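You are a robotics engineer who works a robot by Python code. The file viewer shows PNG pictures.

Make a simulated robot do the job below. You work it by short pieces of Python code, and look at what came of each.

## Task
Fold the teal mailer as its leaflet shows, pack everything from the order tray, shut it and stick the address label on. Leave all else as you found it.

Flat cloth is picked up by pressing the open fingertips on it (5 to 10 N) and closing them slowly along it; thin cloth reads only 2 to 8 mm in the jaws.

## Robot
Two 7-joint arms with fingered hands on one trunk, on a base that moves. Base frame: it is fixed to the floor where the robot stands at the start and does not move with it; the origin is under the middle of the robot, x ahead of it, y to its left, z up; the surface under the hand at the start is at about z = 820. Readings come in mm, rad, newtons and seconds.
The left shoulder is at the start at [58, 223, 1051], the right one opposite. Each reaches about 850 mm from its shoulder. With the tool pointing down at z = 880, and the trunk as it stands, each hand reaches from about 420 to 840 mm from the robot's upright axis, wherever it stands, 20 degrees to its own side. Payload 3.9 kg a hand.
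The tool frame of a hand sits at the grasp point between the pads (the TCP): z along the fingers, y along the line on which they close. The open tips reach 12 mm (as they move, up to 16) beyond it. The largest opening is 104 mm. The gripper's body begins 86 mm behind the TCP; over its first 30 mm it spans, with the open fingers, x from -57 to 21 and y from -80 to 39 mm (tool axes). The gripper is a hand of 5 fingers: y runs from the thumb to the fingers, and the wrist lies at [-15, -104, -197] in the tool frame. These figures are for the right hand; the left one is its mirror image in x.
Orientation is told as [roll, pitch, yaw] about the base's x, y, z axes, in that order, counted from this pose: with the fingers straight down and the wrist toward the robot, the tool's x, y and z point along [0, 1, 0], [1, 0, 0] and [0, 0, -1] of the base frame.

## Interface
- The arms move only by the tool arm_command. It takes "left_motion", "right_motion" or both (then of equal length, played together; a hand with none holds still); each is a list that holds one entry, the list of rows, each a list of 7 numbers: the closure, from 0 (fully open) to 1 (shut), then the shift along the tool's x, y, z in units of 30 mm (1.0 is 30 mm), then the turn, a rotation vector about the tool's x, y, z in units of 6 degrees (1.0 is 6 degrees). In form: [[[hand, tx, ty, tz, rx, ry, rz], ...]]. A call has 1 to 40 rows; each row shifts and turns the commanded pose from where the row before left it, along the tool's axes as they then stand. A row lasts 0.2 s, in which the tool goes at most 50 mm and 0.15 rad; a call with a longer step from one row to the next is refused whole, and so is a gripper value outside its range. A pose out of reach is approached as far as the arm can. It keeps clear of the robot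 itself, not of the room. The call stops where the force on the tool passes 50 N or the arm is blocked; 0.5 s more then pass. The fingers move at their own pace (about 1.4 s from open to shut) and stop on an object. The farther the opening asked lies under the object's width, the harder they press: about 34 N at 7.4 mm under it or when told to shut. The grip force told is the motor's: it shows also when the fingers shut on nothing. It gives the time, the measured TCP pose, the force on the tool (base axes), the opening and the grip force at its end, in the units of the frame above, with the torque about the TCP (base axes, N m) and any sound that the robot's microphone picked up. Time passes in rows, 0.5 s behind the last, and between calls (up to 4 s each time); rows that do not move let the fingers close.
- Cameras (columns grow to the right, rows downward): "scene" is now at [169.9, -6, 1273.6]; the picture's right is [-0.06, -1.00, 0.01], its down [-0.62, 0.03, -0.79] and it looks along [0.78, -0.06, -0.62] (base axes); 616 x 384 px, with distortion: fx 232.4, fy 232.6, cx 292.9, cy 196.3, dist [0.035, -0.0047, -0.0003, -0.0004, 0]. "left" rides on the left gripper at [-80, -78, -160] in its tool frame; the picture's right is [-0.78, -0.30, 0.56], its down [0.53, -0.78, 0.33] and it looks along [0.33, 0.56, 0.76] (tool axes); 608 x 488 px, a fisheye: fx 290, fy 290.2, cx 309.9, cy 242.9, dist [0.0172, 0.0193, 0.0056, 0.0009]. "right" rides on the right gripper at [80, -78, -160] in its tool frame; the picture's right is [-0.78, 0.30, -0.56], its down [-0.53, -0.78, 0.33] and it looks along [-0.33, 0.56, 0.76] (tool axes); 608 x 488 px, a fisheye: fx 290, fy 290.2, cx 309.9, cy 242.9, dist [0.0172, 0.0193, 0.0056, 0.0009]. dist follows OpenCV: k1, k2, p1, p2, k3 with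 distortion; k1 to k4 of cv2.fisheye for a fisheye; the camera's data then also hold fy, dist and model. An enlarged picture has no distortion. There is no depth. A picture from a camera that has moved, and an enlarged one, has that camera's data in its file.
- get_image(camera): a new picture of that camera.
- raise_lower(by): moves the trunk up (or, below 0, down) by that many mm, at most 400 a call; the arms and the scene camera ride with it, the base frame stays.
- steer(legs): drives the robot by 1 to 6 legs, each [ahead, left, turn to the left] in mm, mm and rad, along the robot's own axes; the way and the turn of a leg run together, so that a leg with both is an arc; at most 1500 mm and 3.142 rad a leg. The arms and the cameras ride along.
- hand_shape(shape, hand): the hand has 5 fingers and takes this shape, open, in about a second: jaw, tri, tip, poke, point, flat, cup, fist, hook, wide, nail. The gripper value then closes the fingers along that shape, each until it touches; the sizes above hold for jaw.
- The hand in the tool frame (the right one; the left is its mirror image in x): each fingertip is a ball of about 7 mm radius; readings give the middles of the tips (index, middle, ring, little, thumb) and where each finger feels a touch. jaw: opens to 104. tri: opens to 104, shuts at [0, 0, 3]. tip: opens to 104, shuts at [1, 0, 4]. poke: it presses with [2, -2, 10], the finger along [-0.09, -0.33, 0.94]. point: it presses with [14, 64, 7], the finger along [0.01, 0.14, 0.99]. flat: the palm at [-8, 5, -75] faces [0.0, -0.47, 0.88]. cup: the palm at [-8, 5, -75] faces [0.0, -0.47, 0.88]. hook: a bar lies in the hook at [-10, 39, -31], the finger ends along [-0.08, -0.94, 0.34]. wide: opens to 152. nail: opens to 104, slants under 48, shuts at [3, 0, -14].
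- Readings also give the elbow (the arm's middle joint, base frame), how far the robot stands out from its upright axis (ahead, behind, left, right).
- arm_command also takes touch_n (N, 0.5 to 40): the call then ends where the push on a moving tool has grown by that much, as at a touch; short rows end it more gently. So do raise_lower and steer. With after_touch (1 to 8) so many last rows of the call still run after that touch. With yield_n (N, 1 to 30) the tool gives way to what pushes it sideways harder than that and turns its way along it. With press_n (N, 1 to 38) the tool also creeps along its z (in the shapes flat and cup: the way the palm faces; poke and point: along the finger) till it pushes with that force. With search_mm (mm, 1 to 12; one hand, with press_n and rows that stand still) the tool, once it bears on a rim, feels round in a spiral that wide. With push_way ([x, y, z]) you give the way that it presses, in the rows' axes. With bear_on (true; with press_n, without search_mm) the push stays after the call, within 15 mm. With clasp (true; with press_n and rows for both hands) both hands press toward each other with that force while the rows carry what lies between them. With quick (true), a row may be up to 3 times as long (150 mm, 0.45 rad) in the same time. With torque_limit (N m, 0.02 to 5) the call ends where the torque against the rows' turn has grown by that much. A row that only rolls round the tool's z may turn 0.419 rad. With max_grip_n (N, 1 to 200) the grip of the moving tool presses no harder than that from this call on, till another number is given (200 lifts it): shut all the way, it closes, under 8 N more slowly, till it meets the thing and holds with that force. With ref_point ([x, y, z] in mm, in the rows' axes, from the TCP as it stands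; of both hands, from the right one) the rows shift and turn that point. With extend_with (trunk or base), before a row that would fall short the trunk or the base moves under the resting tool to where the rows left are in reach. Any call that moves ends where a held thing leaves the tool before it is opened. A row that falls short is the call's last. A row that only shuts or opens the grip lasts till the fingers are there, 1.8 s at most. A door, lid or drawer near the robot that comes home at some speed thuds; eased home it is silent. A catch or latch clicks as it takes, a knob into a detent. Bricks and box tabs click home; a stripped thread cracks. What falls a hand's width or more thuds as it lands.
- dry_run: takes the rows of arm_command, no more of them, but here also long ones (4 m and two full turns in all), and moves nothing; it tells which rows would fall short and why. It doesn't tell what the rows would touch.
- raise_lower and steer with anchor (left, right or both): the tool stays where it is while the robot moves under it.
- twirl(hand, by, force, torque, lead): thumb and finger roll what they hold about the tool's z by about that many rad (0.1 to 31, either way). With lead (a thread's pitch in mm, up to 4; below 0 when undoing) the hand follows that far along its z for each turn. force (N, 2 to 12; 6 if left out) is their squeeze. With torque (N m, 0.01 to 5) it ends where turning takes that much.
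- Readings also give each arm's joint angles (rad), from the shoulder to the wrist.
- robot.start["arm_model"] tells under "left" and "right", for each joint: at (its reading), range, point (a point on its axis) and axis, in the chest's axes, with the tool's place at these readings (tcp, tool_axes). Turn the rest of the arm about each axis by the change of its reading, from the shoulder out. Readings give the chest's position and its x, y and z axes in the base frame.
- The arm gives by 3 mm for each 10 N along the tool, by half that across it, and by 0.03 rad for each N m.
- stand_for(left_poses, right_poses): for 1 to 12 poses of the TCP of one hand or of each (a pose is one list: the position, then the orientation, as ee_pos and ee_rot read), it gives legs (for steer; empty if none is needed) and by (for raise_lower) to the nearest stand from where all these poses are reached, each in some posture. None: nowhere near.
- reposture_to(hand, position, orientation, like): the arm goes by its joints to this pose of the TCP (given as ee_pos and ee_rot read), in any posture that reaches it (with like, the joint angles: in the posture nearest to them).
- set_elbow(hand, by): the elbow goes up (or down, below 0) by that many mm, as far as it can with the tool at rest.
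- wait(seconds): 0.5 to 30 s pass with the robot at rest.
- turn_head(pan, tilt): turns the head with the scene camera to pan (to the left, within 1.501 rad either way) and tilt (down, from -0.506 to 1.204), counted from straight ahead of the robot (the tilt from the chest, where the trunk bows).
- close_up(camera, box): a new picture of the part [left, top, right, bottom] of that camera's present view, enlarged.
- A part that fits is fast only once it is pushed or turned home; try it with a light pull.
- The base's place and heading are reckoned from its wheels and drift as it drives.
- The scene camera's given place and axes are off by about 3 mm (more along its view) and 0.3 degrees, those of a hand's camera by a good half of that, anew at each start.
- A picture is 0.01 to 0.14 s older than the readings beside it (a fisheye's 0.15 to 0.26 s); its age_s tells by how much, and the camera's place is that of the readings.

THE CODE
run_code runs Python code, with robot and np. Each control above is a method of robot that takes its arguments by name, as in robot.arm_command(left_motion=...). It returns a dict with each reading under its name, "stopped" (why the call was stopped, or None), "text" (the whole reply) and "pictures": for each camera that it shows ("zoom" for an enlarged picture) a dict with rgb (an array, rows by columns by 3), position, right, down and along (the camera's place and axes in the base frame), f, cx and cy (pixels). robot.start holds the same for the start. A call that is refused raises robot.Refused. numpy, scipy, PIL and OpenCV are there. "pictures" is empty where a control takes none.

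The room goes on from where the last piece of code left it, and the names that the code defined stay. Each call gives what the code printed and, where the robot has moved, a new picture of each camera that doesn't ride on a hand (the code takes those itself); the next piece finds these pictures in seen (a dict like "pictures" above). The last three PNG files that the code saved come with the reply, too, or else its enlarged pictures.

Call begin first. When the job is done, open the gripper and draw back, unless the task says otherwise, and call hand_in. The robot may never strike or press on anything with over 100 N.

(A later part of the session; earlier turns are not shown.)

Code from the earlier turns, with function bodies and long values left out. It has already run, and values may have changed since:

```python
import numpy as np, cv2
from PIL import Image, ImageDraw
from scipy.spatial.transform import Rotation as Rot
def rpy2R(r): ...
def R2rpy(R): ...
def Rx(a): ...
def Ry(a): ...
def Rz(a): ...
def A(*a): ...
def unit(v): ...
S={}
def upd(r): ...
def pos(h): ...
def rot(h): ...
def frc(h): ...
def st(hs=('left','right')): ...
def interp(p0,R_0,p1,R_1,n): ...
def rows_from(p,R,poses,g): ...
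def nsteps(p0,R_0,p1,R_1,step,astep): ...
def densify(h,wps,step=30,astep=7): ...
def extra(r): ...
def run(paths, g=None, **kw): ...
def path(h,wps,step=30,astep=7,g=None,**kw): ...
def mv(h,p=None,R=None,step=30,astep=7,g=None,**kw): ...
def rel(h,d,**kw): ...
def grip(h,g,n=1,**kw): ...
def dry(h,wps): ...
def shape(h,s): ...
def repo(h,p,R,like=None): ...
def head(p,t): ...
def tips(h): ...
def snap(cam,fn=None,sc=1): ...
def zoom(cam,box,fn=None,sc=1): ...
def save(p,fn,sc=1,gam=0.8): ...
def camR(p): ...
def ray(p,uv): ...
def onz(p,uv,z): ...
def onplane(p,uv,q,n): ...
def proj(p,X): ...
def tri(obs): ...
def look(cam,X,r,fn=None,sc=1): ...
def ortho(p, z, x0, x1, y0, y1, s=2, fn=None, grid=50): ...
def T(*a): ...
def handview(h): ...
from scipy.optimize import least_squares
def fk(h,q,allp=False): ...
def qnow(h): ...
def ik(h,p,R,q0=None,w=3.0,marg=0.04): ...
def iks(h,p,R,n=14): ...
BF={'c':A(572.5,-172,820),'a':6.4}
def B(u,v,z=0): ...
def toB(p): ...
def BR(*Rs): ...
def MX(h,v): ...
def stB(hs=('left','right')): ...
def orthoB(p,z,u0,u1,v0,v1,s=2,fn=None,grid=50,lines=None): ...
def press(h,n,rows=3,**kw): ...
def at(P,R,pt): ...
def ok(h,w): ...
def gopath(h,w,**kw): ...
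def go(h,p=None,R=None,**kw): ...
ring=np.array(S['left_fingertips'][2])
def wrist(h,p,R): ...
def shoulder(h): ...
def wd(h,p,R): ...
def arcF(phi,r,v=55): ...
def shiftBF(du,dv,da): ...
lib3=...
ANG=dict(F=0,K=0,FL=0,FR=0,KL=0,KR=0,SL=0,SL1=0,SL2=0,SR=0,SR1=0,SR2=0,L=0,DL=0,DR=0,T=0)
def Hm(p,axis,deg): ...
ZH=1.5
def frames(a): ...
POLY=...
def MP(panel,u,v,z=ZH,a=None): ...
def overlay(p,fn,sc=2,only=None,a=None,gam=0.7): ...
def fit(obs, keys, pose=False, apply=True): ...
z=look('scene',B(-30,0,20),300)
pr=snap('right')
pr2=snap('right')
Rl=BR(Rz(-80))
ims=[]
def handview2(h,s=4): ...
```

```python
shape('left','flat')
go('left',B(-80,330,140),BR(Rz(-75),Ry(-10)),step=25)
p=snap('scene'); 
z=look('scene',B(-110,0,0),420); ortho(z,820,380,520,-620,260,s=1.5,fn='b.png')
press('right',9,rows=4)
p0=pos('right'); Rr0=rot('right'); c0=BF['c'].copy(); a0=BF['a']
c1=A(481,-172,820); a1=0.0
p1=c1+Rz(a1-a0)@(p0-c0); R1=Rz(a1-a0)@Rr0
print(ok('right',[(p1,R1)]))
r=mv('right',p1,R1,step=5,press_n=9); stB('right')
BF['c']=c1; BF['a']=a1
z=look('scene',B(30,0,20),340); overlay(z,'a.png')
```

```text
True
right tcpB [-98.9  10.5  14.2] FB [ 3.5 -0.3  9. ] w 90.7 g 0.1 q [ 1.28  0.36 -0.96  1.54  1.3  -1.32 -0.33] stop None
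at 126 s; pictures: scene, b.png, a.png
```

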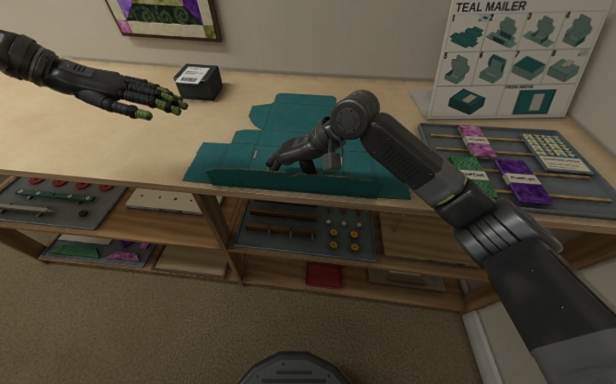

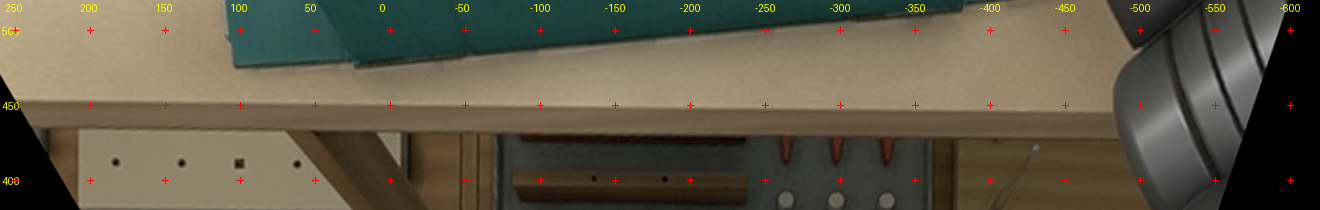

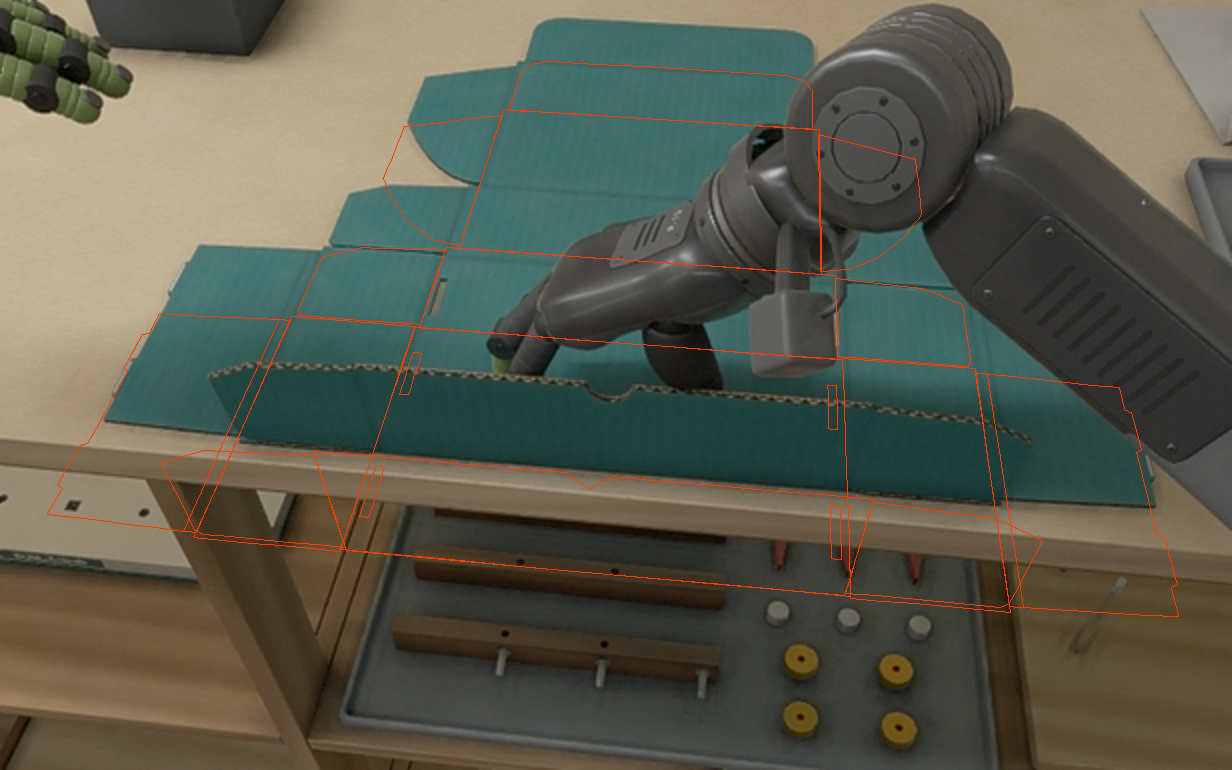

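```python
fit([(z,2,'SL2',(77,281.7),(199,245)),(z,2,'SL2',(-77,281.7),(106,420)),(z,2,'SR2',(-77,-281.7),(1153,505)),(z,2,'DL',(290,181.5),(425,77)),(z,2,'KL',(139.5,200),(349,193))],[],pose=True)
print(BF, toB(tips('right')))
rel('right',[0,0,6],step=3); stB('right')
# turn the hand parallel to the wall, lean it away from the wall so the tips lead
Rr=BR(Rx(0),Ry(8),Rz(90))
go('right',B(-50,0,24),Rr,step=5); stB('right'); print(toB(tips('right')))
pr=snap('right'); overlay(pr,'r.png')
```

```text
{'du': 68.1, 'dv': -1.4, 'da': 0.3} res [ 1. -0. -2. -0. -0. -1.  0.  1.  1.  2.]
{'c': array([ 549.08, -173.4 ,  820.  ]), 'a': np.float64(0.2966004161798223)} [[-70.5   56.07  11.62]
 [-54.02  53.36  11.58]
 [-37.88  49.51  15.81]
 [-22.87  45.65  31.83]
 [-83.34 -48.7   10.77]]
right tcpB [-74.6  -0.9  14.5] FB [0.1 0.2 0.6] w 94.0 g 0.1 q [ 1.28  0.36 -0.96  1.54  1.31 -1.34 -0.32] stop None
right tcpB [-50.6   4.   24. ] FB [ 0.8 -0.6 -0.2] w 94.1 g 0.0 q [ 1.38  0.24 -0.93  1.17  1.51 -1.48 -0.64] stop None
[[-57.03  58.16  21.12]
 [-39.88  57.23  18.19]
 [-23.52  57.42  20.31]
 [ -5.84  56.57  33.86]
 [-50.86 -50.85  21.08]]
at 129 s; pictures: scene, r.png
```

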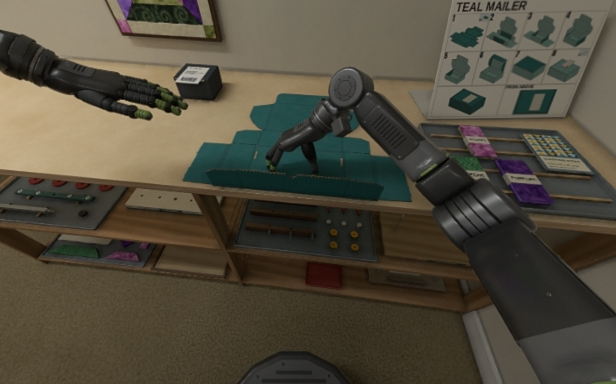

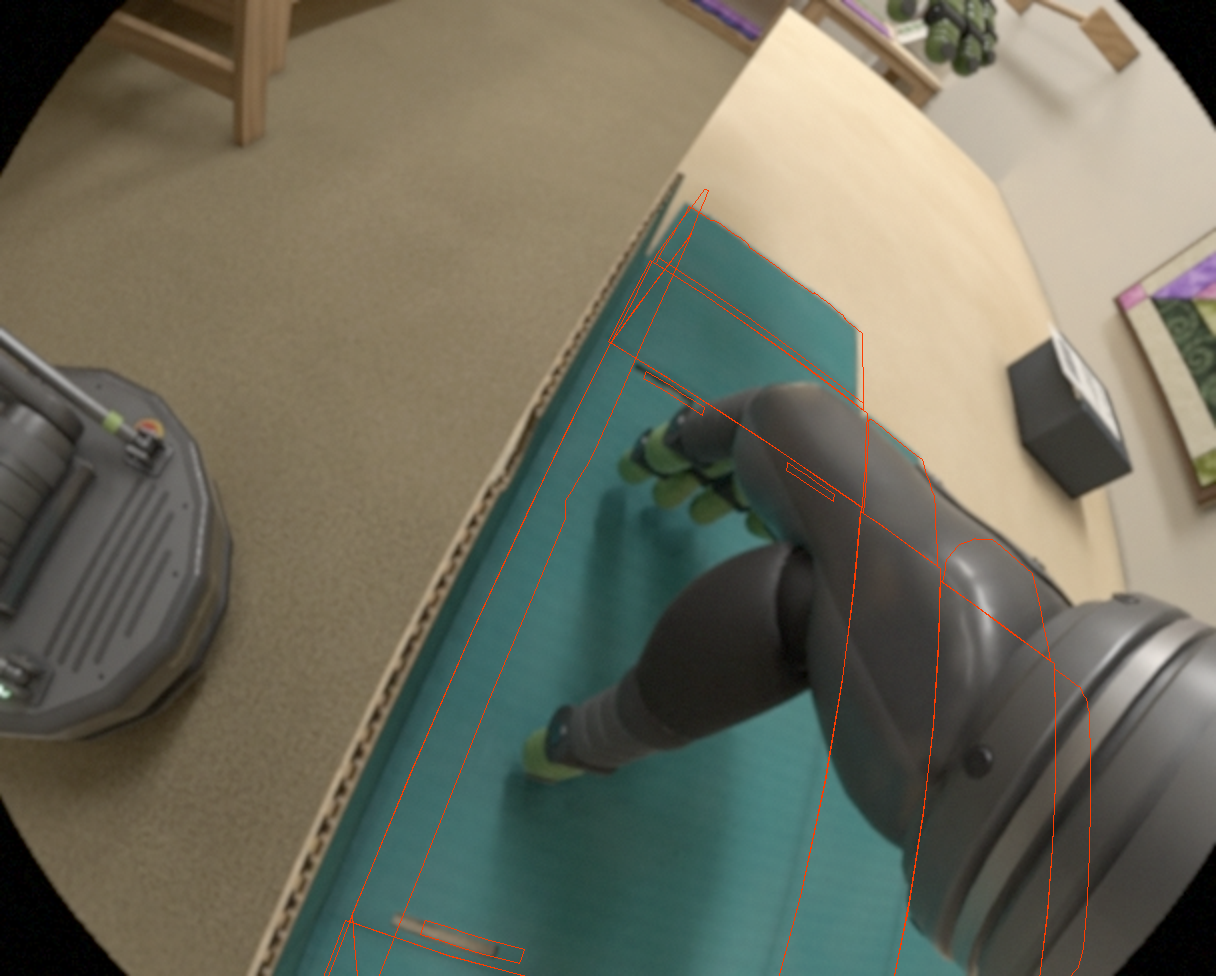

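```python
ANG['F']=71
Rr=BR(Ry(8),Rz(93))
go('right',B(-55,0,20),Rr,step=4)
r=go('right',B(-115,0,20),Rr,step=4,touch_n=4); stB('right')
shiftBF(-42,0,0)
z=look('scene',B(30,0,20),340); overlay(z,'a.png')
pr=snap('right'); overlay(pr,'r.png')
```

```text
right tcpB [-115.7    0.8   19.6] FB [ 0.3  0.4 -0.7] w 93.9 g 0.0 q [ 1.27  0.33 -0.92  1.49  1.51 -1.48 -0.49] stop None
BF {'c': array([ 507.08, -173.62,  820.  ]), 'a': np.float64(0.2966004161798223)}
at 133 s; pictures: scene, a.png, r.png
```

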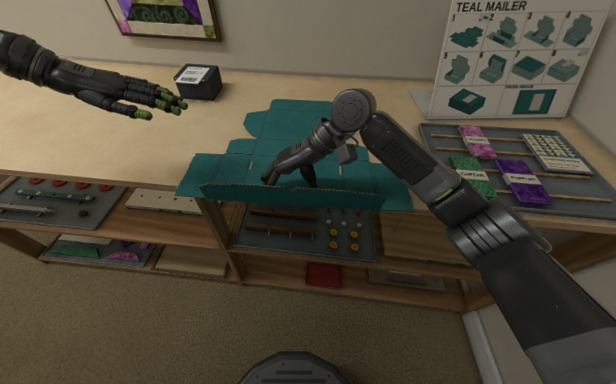

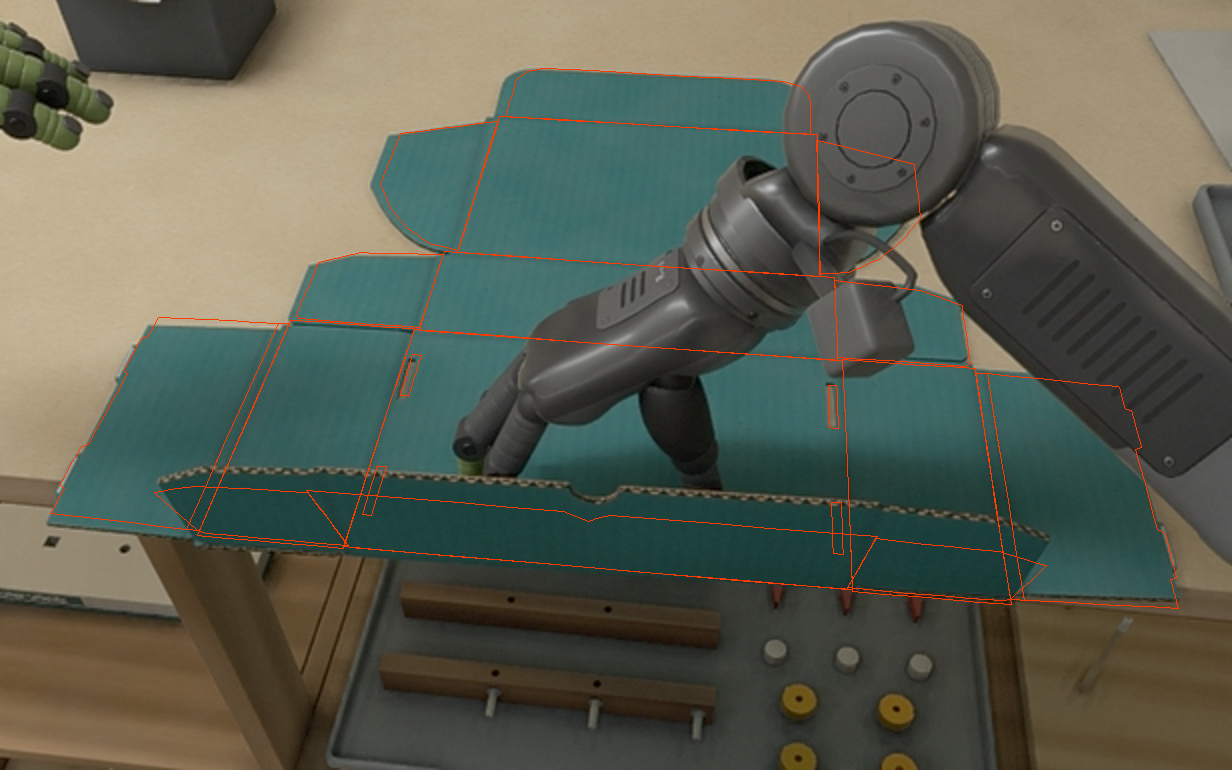

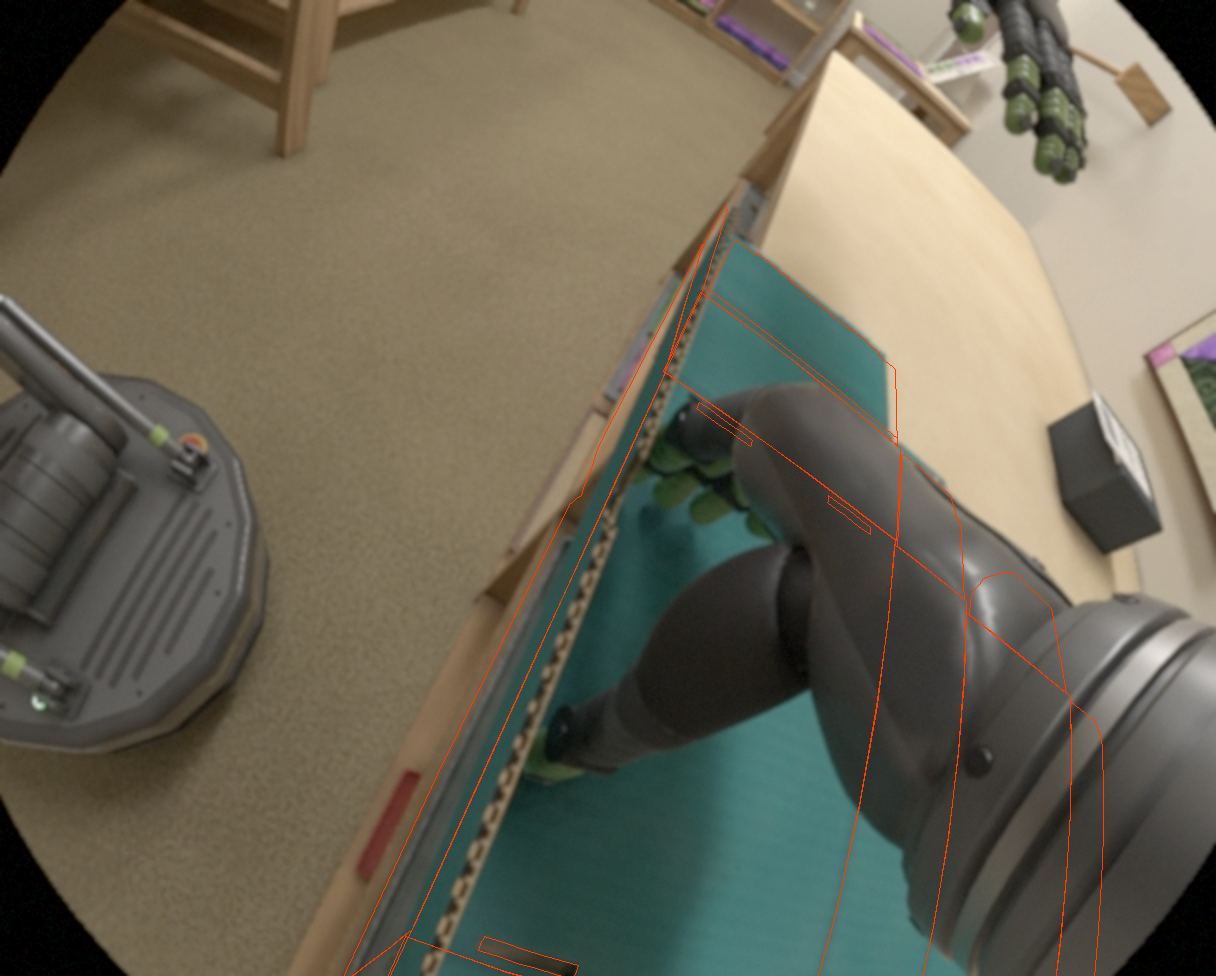

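```python
ANG['F']=82
r=go('right',B(-100,0,20),BR(Ry(8),Rz(91)),step=4,touch_n=4); stB('right')
shiftBF(-26,0,0)
go('right',B(-45,0,24),step=8)
go('right',B(0,-30,140),BR(Rz(75)),step=20)
go('right',B(60,-260,160),BR(Rz(60)),step=25)
go('left',B(0,330,140),BR(Rz(-75),Ry(-10)),step=25)
x,y,h=S['robot x, y, heading']; d=A(40-x,-172-y,0)@Rz(np.degrees(h))
r=upd(robot.steer(legs=[[float(d[0]),float(d[1]),0],[0,0,-h]])); extra(r); print(S['robot x, y, heading'],r['stopped'],S['stands out'])
head(0,0.85)
z=look('scene',B(30,0,20),340); overlay(z,'a.png'); stB()
```

```text
right tcpB [-98.5  -1.5  21.4] FB [0.7 0.5 1.1] w 94.7 g 0.0 q [ 1.26  0.37 -0.94  1.61  1.5  -1.46 -0.38] stop None
BF {'c': array([ 481.08, -173.76,  820.  ]), 'a': np.float64(0.2966004161798223)}
[38.2, -175.6, 0.001] None [654.0, 422.0, 525.0, 523.0]
left tcpB [138.8 332.5 140.4] FB [ 0.5 -1.2  0.7] w 96.0 g 0.0 q [ 1.51  0.78 -0.69  0.97  1.82 -1.79 -1.14] stop None
right tcpB [ 136.3 -263.2  157.6] FB [ 0.4 -0.  -0.8] w 94.8 g 0.0 q [ 1.46  0.79 -0.69  1.42  1.52 -1.61 -0.41] stop None
at 145 s; pictures: scene, a.png
```

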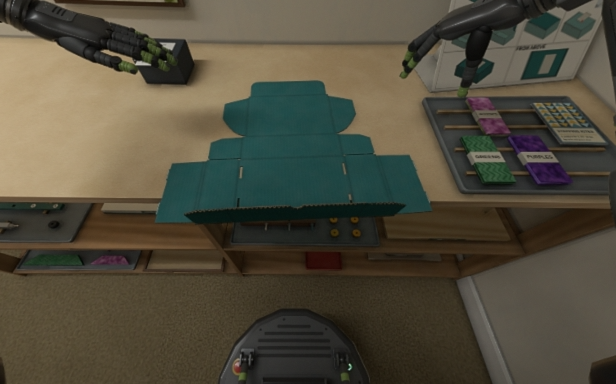

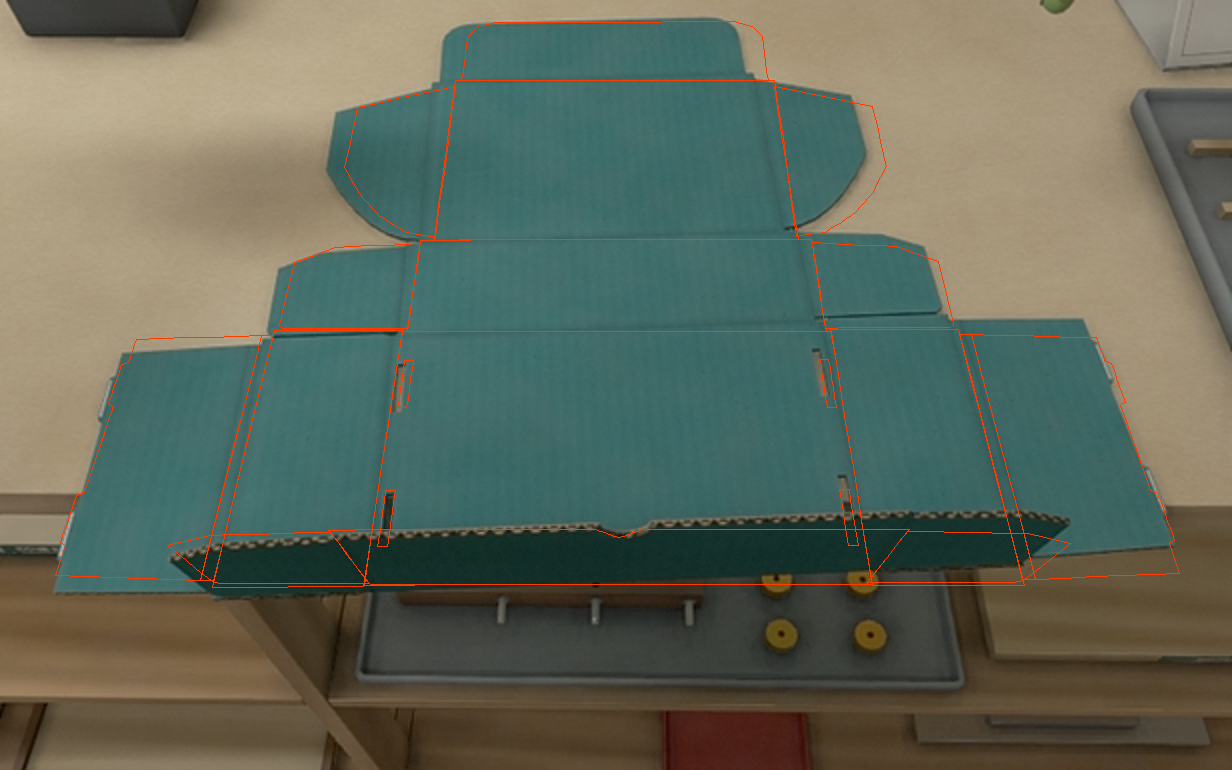

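```python
fit([(z,2,'SL2',(77,281.7),(122,353)),(z,2,'SL2',(-77,281.7),(56,591)),(z,2,'SR2',(-77,-281.7),(1173,545)),(z,2,'SR2',(77,-281.7),(1085,320)),(z,2,'DL',(290,181.5),(336,112)),(z,2,'DR',(290,-181.5),(851,95)),(z,2,'FL',(-139.5,200),(171,558)),(z,2,'FR',(-139.5,-200),(1068,521))],['F'],pose=True)
print(BF, toB(onz(z,(10/2,493/2),820)),toB(onz(z,(1220/2,506/2),820)))
idx=np.array(S['left_fingertips'][0]); print(S['left_fingertips'])
Rl=BR(Rz(-65),Ry(-13))
w=[at(B(235,225,60),Rl,idx),at(B(235,215,16),Rl,idx)]
print([wd('left',*x) for x in w],wd('left',*at(B(235,145,16),Rl,idx)), ok('left',w+[at(B(235,145,16),Rl,idx)]))
shape('right','poke'); print(S['right_fingertips'])
pk=np.array(S['right_fingertips'][0])
Rr=BR(Ry(10),Rz(85))
wr=[at(B(-30,-60,140),Rr,pk),at(B(-55,-10,90),Rr,pk),at(B(-66,-10,25),Rr,pk)]
print(ok('right',wr))
```

```text
{'F': 81.6, 'du': 3.1, 'dv': 1.3, 'da': 2.5} res [ 3. -1. -1.  1.  1.  1. -4. -2.  1. -0. -0.  2. -0. -0.  1.  0.]
{'c': array([ 484.21, -172.46,  820.  ]), 'a': np.float64(2.81579854726229)} [-17.12 320.9    0.  ] [ -54.52 -315.8     0.  ]
[[-11.7, 96.2, -24.4], [11.4, 106.3, -20.3], [33.0, 96.2, -24.1], [55.6, 76.1, -37.0], [-39.8, 56.0, -46.6]]
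[577, 579] 559 True
[[1.7, 1.4, 2.5], [-8.6, -4.0, -43.7], [-24.9, -7.1, -51.5], [-36.4, -8.7, -56.8], [12.6, 0.0, -37.8]]
True
at 147 s; pictures: scene
```

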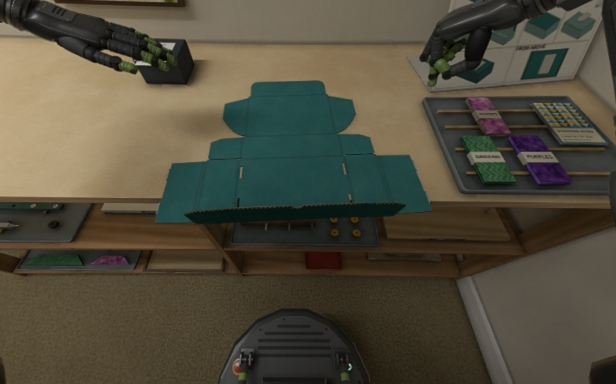

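```python
gopath('left',w[:1],step=20); gopath('left',[at(B(235,220,20),Rl,idx)],step=5,touch_n=5); print(toB(tips('left')),S['left_elbow'])
gopath('right',wr,step=20); print(toB(tips('right'))[0])
gopath('right',[at(B(-66,-10,10),Rr,pk)],step=3); 
gopath('right',[at(B(-66,-10,4),Rr,pk)],step=1.5); grip('right',0,3); print(toB(tips('right'))[0],S['right_mean force'],S.get('right_touch'))
snap('left','l.png',1.5)
z=look('scene',B(80,40,20),340,'a.png',2)
```

```text
[[234.53 220.02  21.21]
 [260.01 220.01  19.5 ]
 [275.08 238.82  20.92]
 [286.08 268.76  28.94]
 [190.41 248.22  33.75]] [317.7, 259.3, 935.8]
[-68.78  -9.64  22.72]
[-67.82 -18.38   7.05] [0.19, 1.4, 5.1] [[-2.6, -7.7, 7.1], None, None, None, None]
at 161 s; pictures: scene, l.png, a.png
```

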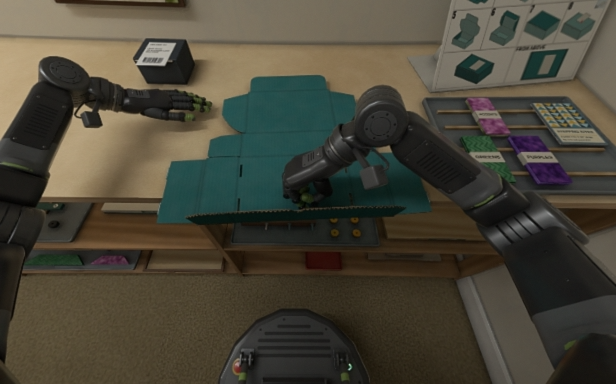

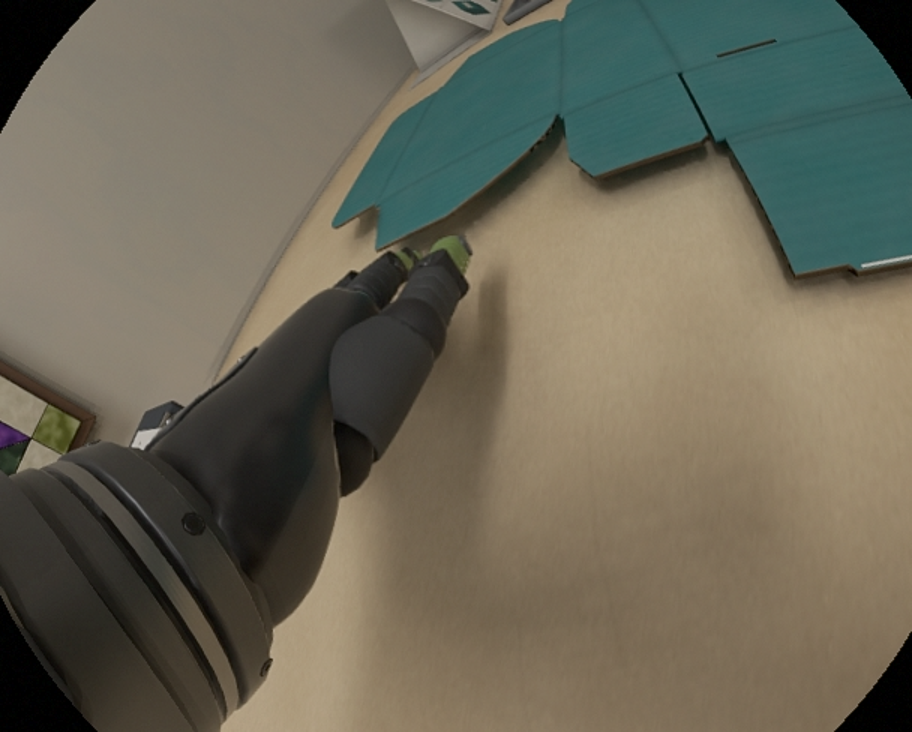

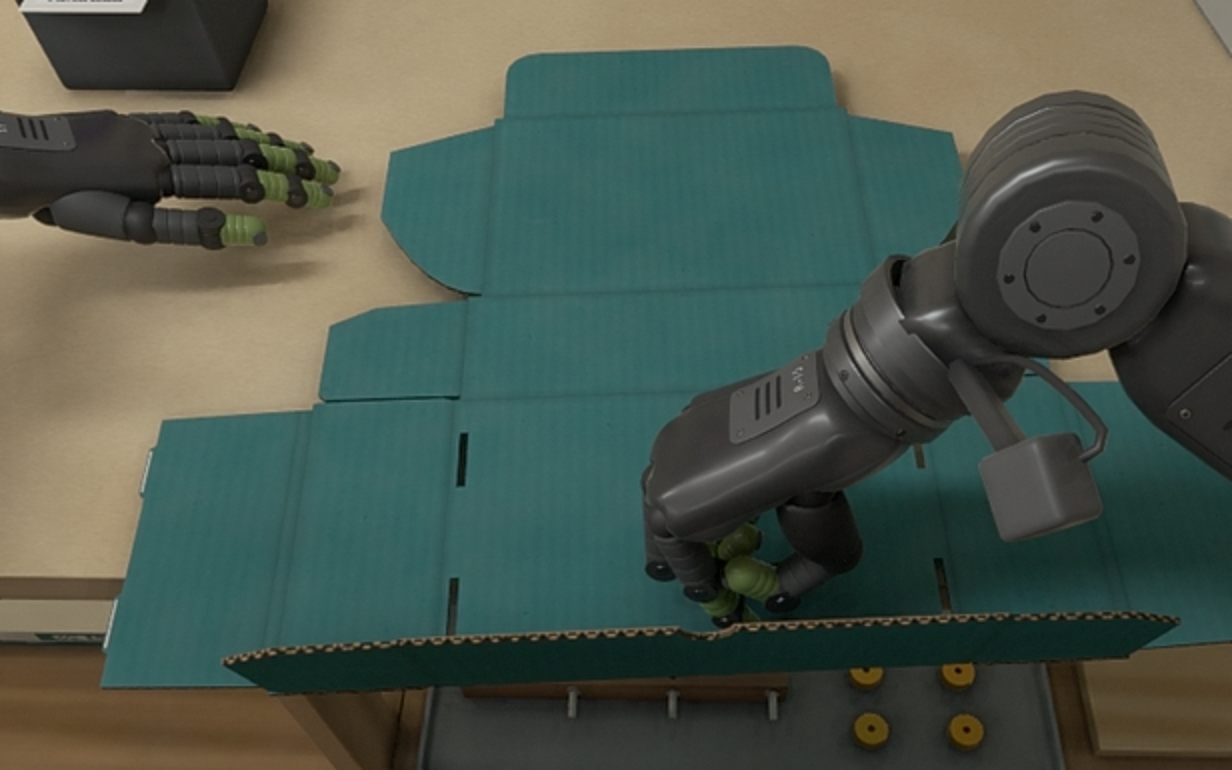

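```python
gopath('right',[at(B(-66,-8,-1.5),Rr,pk)],step=1.5); grip('right',0,3); print(toB(tips('right'))[0],S['right_mean force'],S.get('right_touch'))
zl=look('left',B(230,170,30),110,'l.png',1.5)
z=look('scene',B(200,140,30),200,'a.png',2)
```

```text
[-66.14  -8.87  -0.9 ] [-1.51, -1.86, 4.19] [[-2.9, 1.6, 9.6], None, None, None, None]
at 163 s; pictures: scene, l.png, a.png
```

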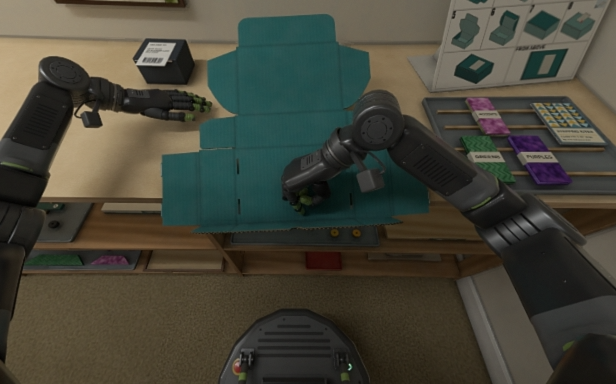

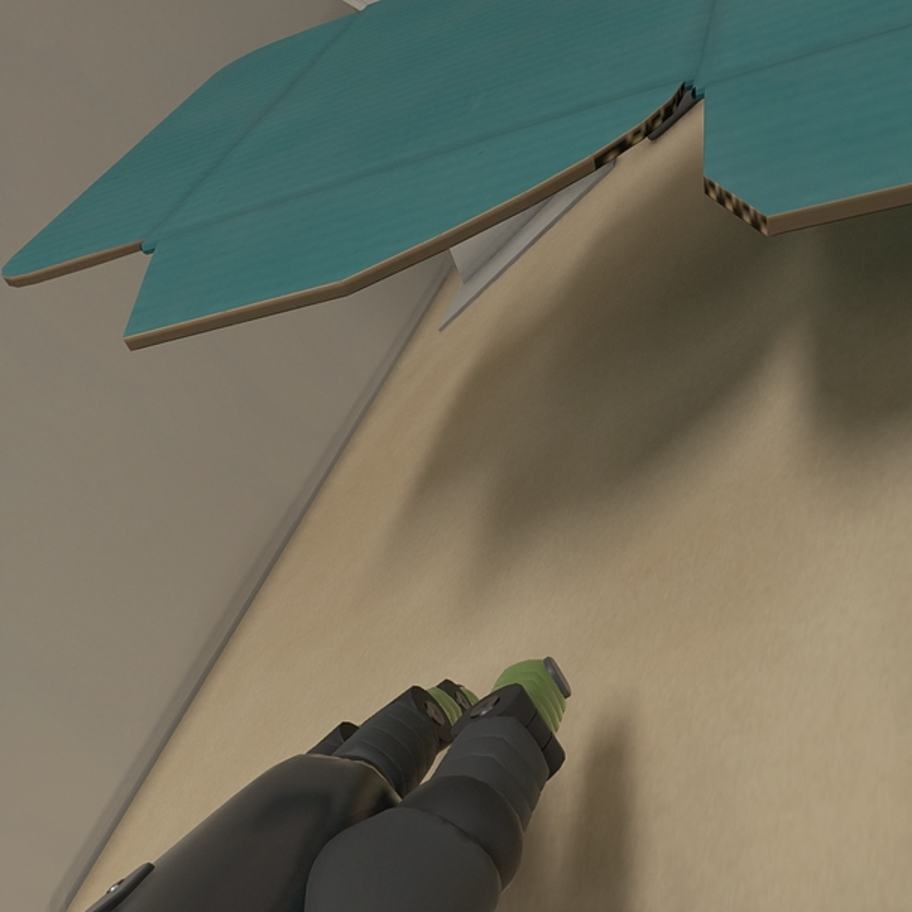

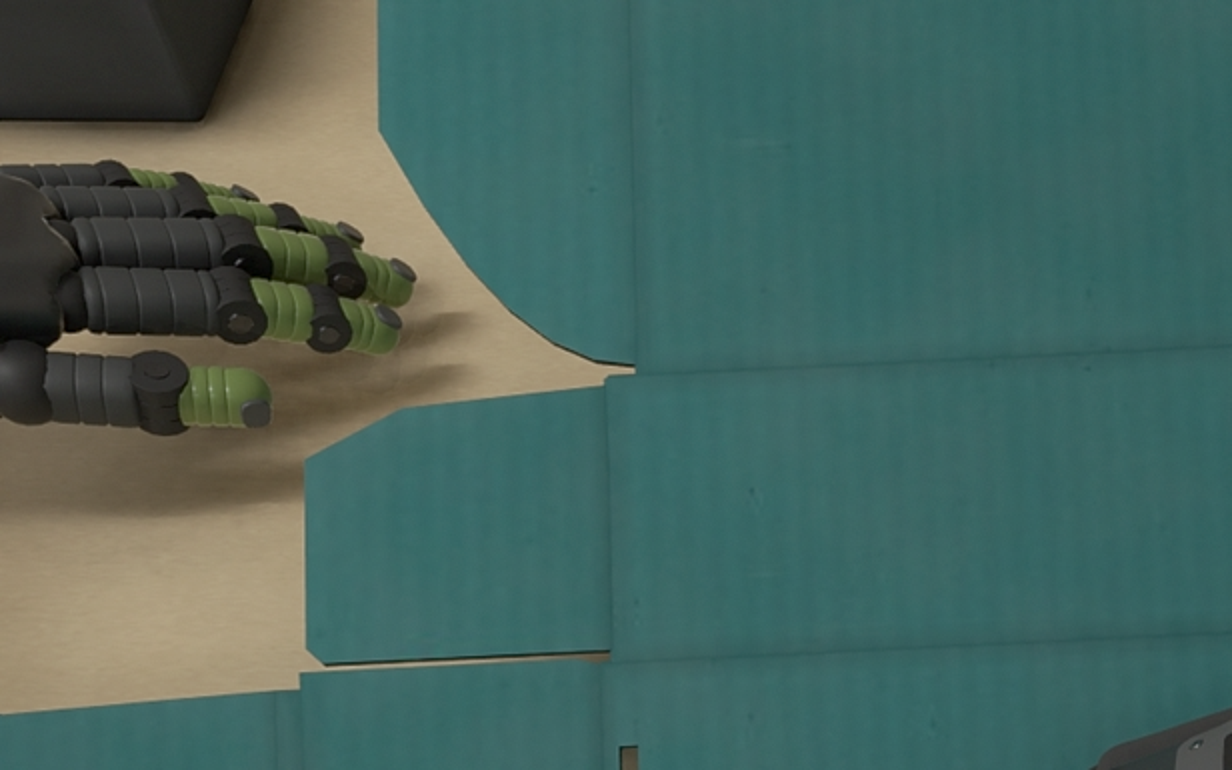

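```python
gopath('left',[at(B(228,130,22),Rl,idx)],step=10,touch_n=4); print(toB(tips('left'))[0],S['stopped'])
gopath('right',[at(B(-66,-10,12),Rr,pk)],step=1.5)
gopath('right',[at(B(-50,-10,50),Rr,pk),at(B(0,-10,100),BR(Rz(80)),pk)],step=10)
shape('right','jaw'); grip('right',0.1)
z=look('scene',B(80,0,20),340); overlay(z,'a.png')
```

```text
[227.62 130.55  20.01] None
at 174 s; pictures: scene, a.png
```

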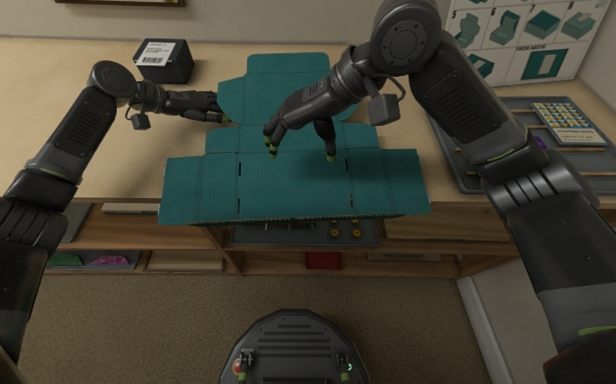

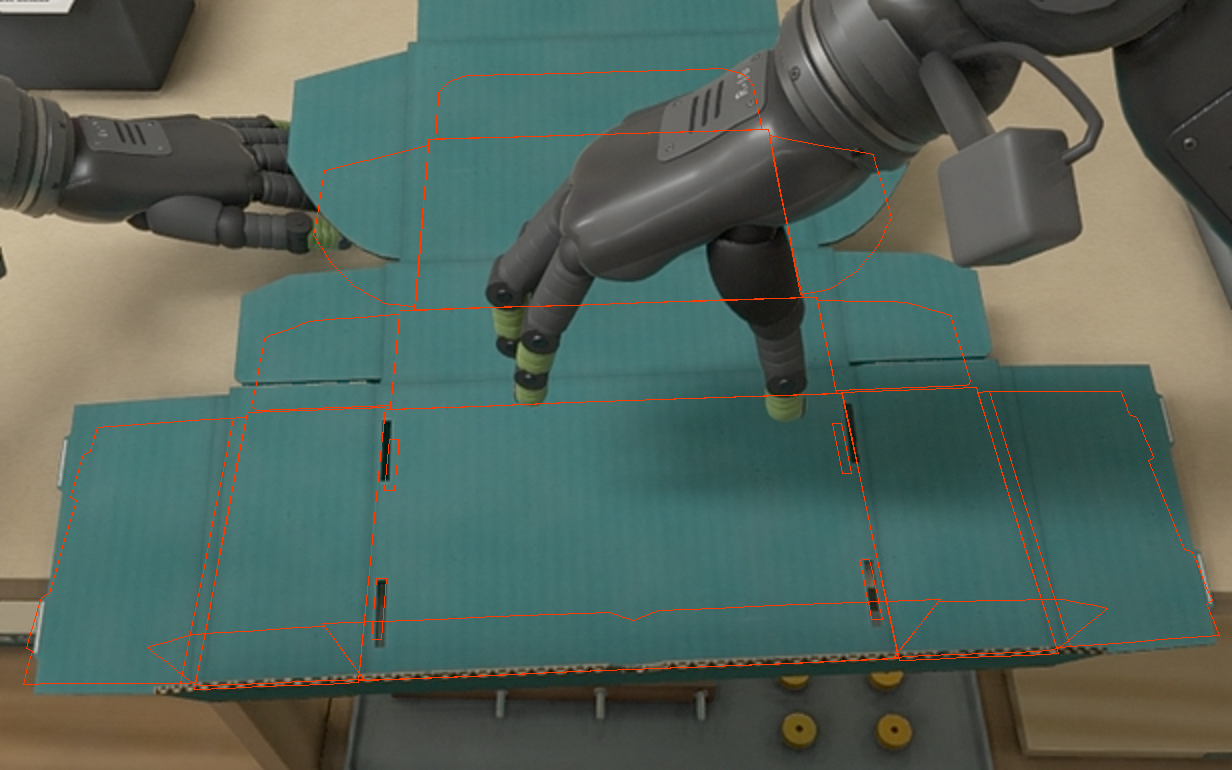

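```python
Rr=BR(Rz(82))
go('right',B(18,10,40),Rr,step=10); go('right',B(18,10,17),Rr,step=4)
press('right',20,rows=7,bear_on=True); stB('right')
th=np.array(S['left_fingertips'][4]); print(toB(tips('left')))
def arcK(phi,r,v): return B(82.5+r*np.cos(np.radians(phi)),v,1.5+r*np.sin(np.radians(phi)))
w=[at(arcK(18,125,150),Rl,th),at(arcK(30,132,148),Rl,th),at(arcK(45,135,146),BR(Rz(-72),Ry(-13)),th),at(arcK(58,138,145),BR(Rz(-78),Ry(-13)),th),at(arcK(72,140,145),BR(Rz(-82),Ry(-13)),th)]
print([wd('left',*x) for x in w])
for x in w:
    gopath('left',[x],step=6); grip('left',0,2); print(S['left_mean force'],S['right_mean force'],S.get('left_touch'))
ANG['K']=66;ANG['L']=10
z=look('scene',B(60,0,80),340); overlay(z,'a.png')
pl=snap('left'); overlay(pl,'l.png')
```

```text
right tcpB [20.  11.1 12.8] FB [ 0.1 -2.4 21.5] w 94.6 g 0.0 q [ 1.2   0.41 -0.95  1.77  1.35 -1.37 -0.34] stop None
[[226.12 130.78  21.31]
 [250.97 131.95  12.03]
 [267.47 149.3   19.81]
 [278.44 179.22  27.92]
 [180.95 157.57  33.14]]
[567, 559, 562, 560, 543]
[0.22, 1.01, -1.62] [-0.78, -3.22, 21.06] [[-14.5, 48.2, -76.1], None, None, None, [-42.7, 59.8, -53.7]]
[0.42, 1.21, -2.52] [-0.88, -2.73, 20.83] [None, None, None, None, [-46.8, 61.5, -50.4]]
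[1.01, 2.82, -2.36] [-0.78, -3.45, 20.6] [None, None, None, None, [-48.5, 63.0, -47.0]]
[1.0, 0.93, -1.58] [-0.34, -2.11, 20.41] [None, None, None, None, [-40.9, 65.3, -49.1]]
[1.63, 1.98, -0.8] [-0.4, -2.46, 19.96] [None, None, None, None, [-40.6, 65.9, -47.6]]
at 191 s; pictures: scene, a.png, l.png
```

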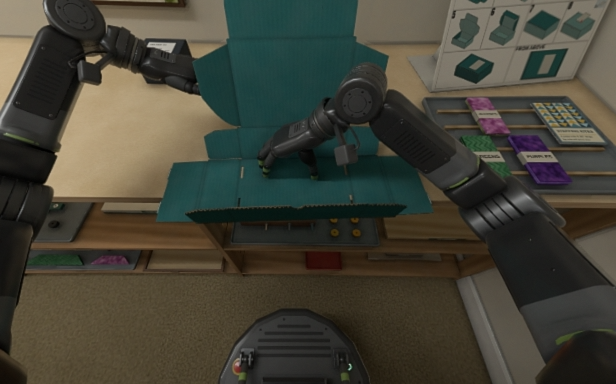

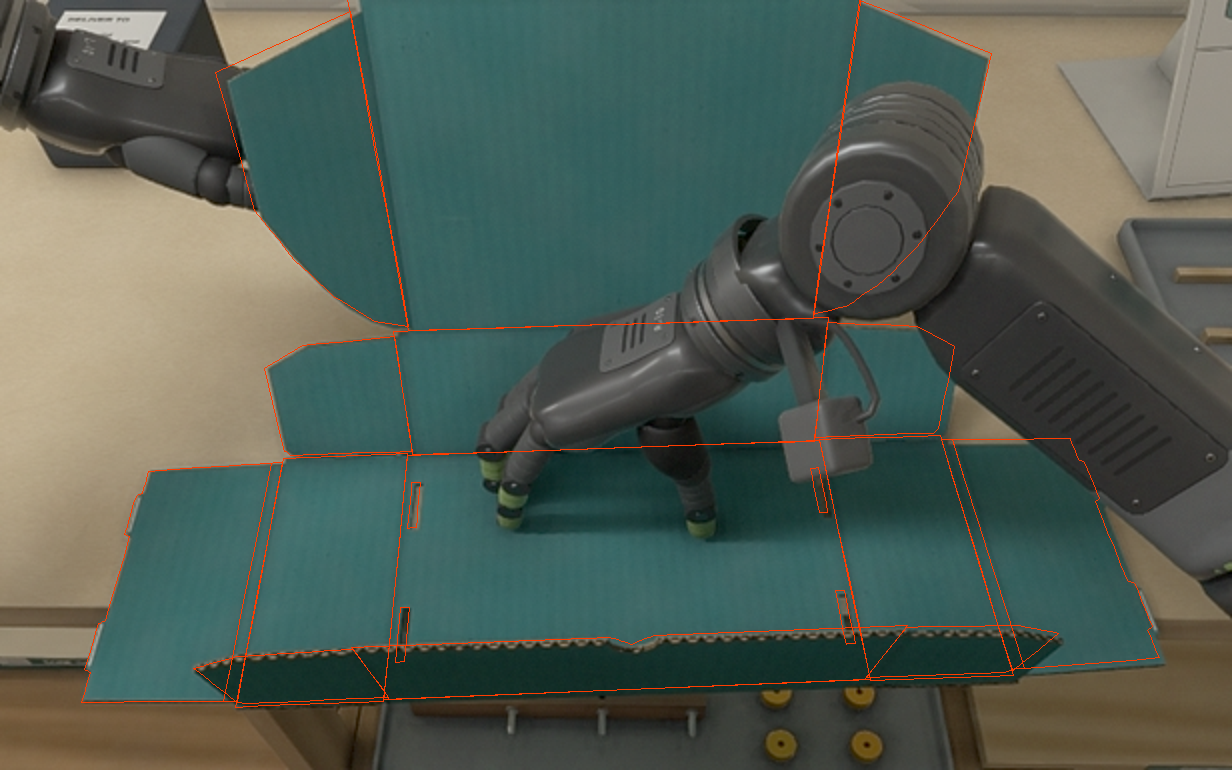

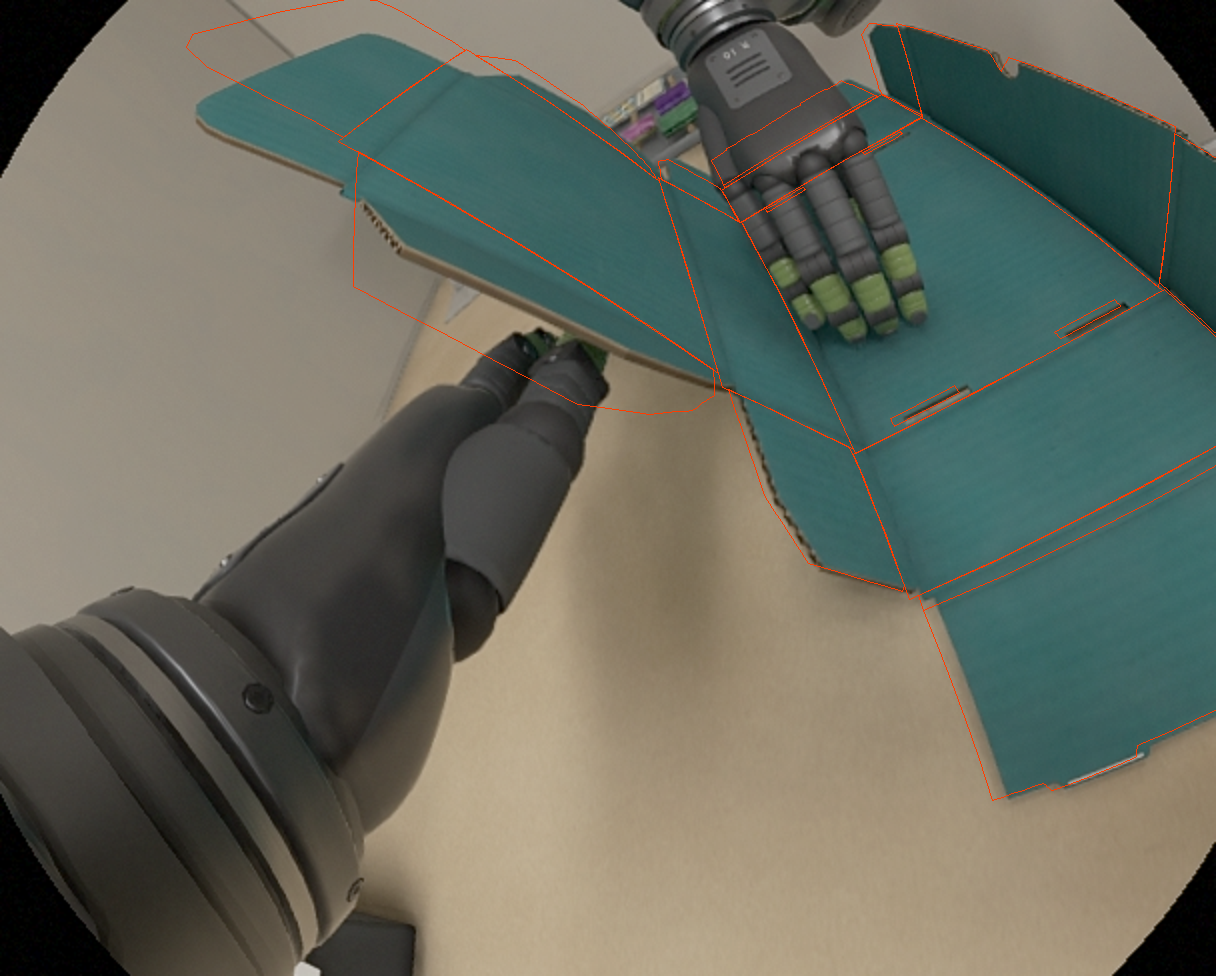

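```python
Rl2=BR(Rz(-78),Ry(-13))
gopath('left',[at(arcK(56,138,145),Rl2,th),at(arcK(40,135,146),BR(Rz(-72),Ry(-13)),th)],step=6)
rel('right',[0,0,15],step=4)
Rr=BR(Rz(25))
gopath('right',[(B(0,-20,110),BR(Rz(70))),(B(15,-235,120),Rr),(B(20,-238,40),Rr)],step=20,g=0.3)
print(toB(tips('right')))
go('right',B(20,-238,17),Rr,step=4)
press('right',25,rows=8,bear_on=True); stB('right'); print(toB(tips('right')))
ANG['K']=40;ANG['L']=0
z=look('scene',B(60,0,60),340); overlay(z,'a.png')
```

```text
[[  56.54 -216.56   33.77]
 [  64.9  -230.86   33.62]
 [  71.77 -246.01   36.87]
 [  76.56 -260.89   48.73]
 [ -20.26 -258.38   35.49]]
right tcpB [  23.3 -235.3   14.6] FB [-2.3  0.  24.8] w 73.4 g 0.0 q [ 0.94  1.07 -0.69  2.12  1.1  -1.27  0.37] stop None
[[  59.33 -210.37   11.5 ]
 [  65.94 -227.48   11.67]
 [  74.84 -241.06   14.66]
 [  79.41 -255.79   26.79]
 [ -18.94 -254.94   10.69]]
at 204 s; pictures: scene, a.png
```

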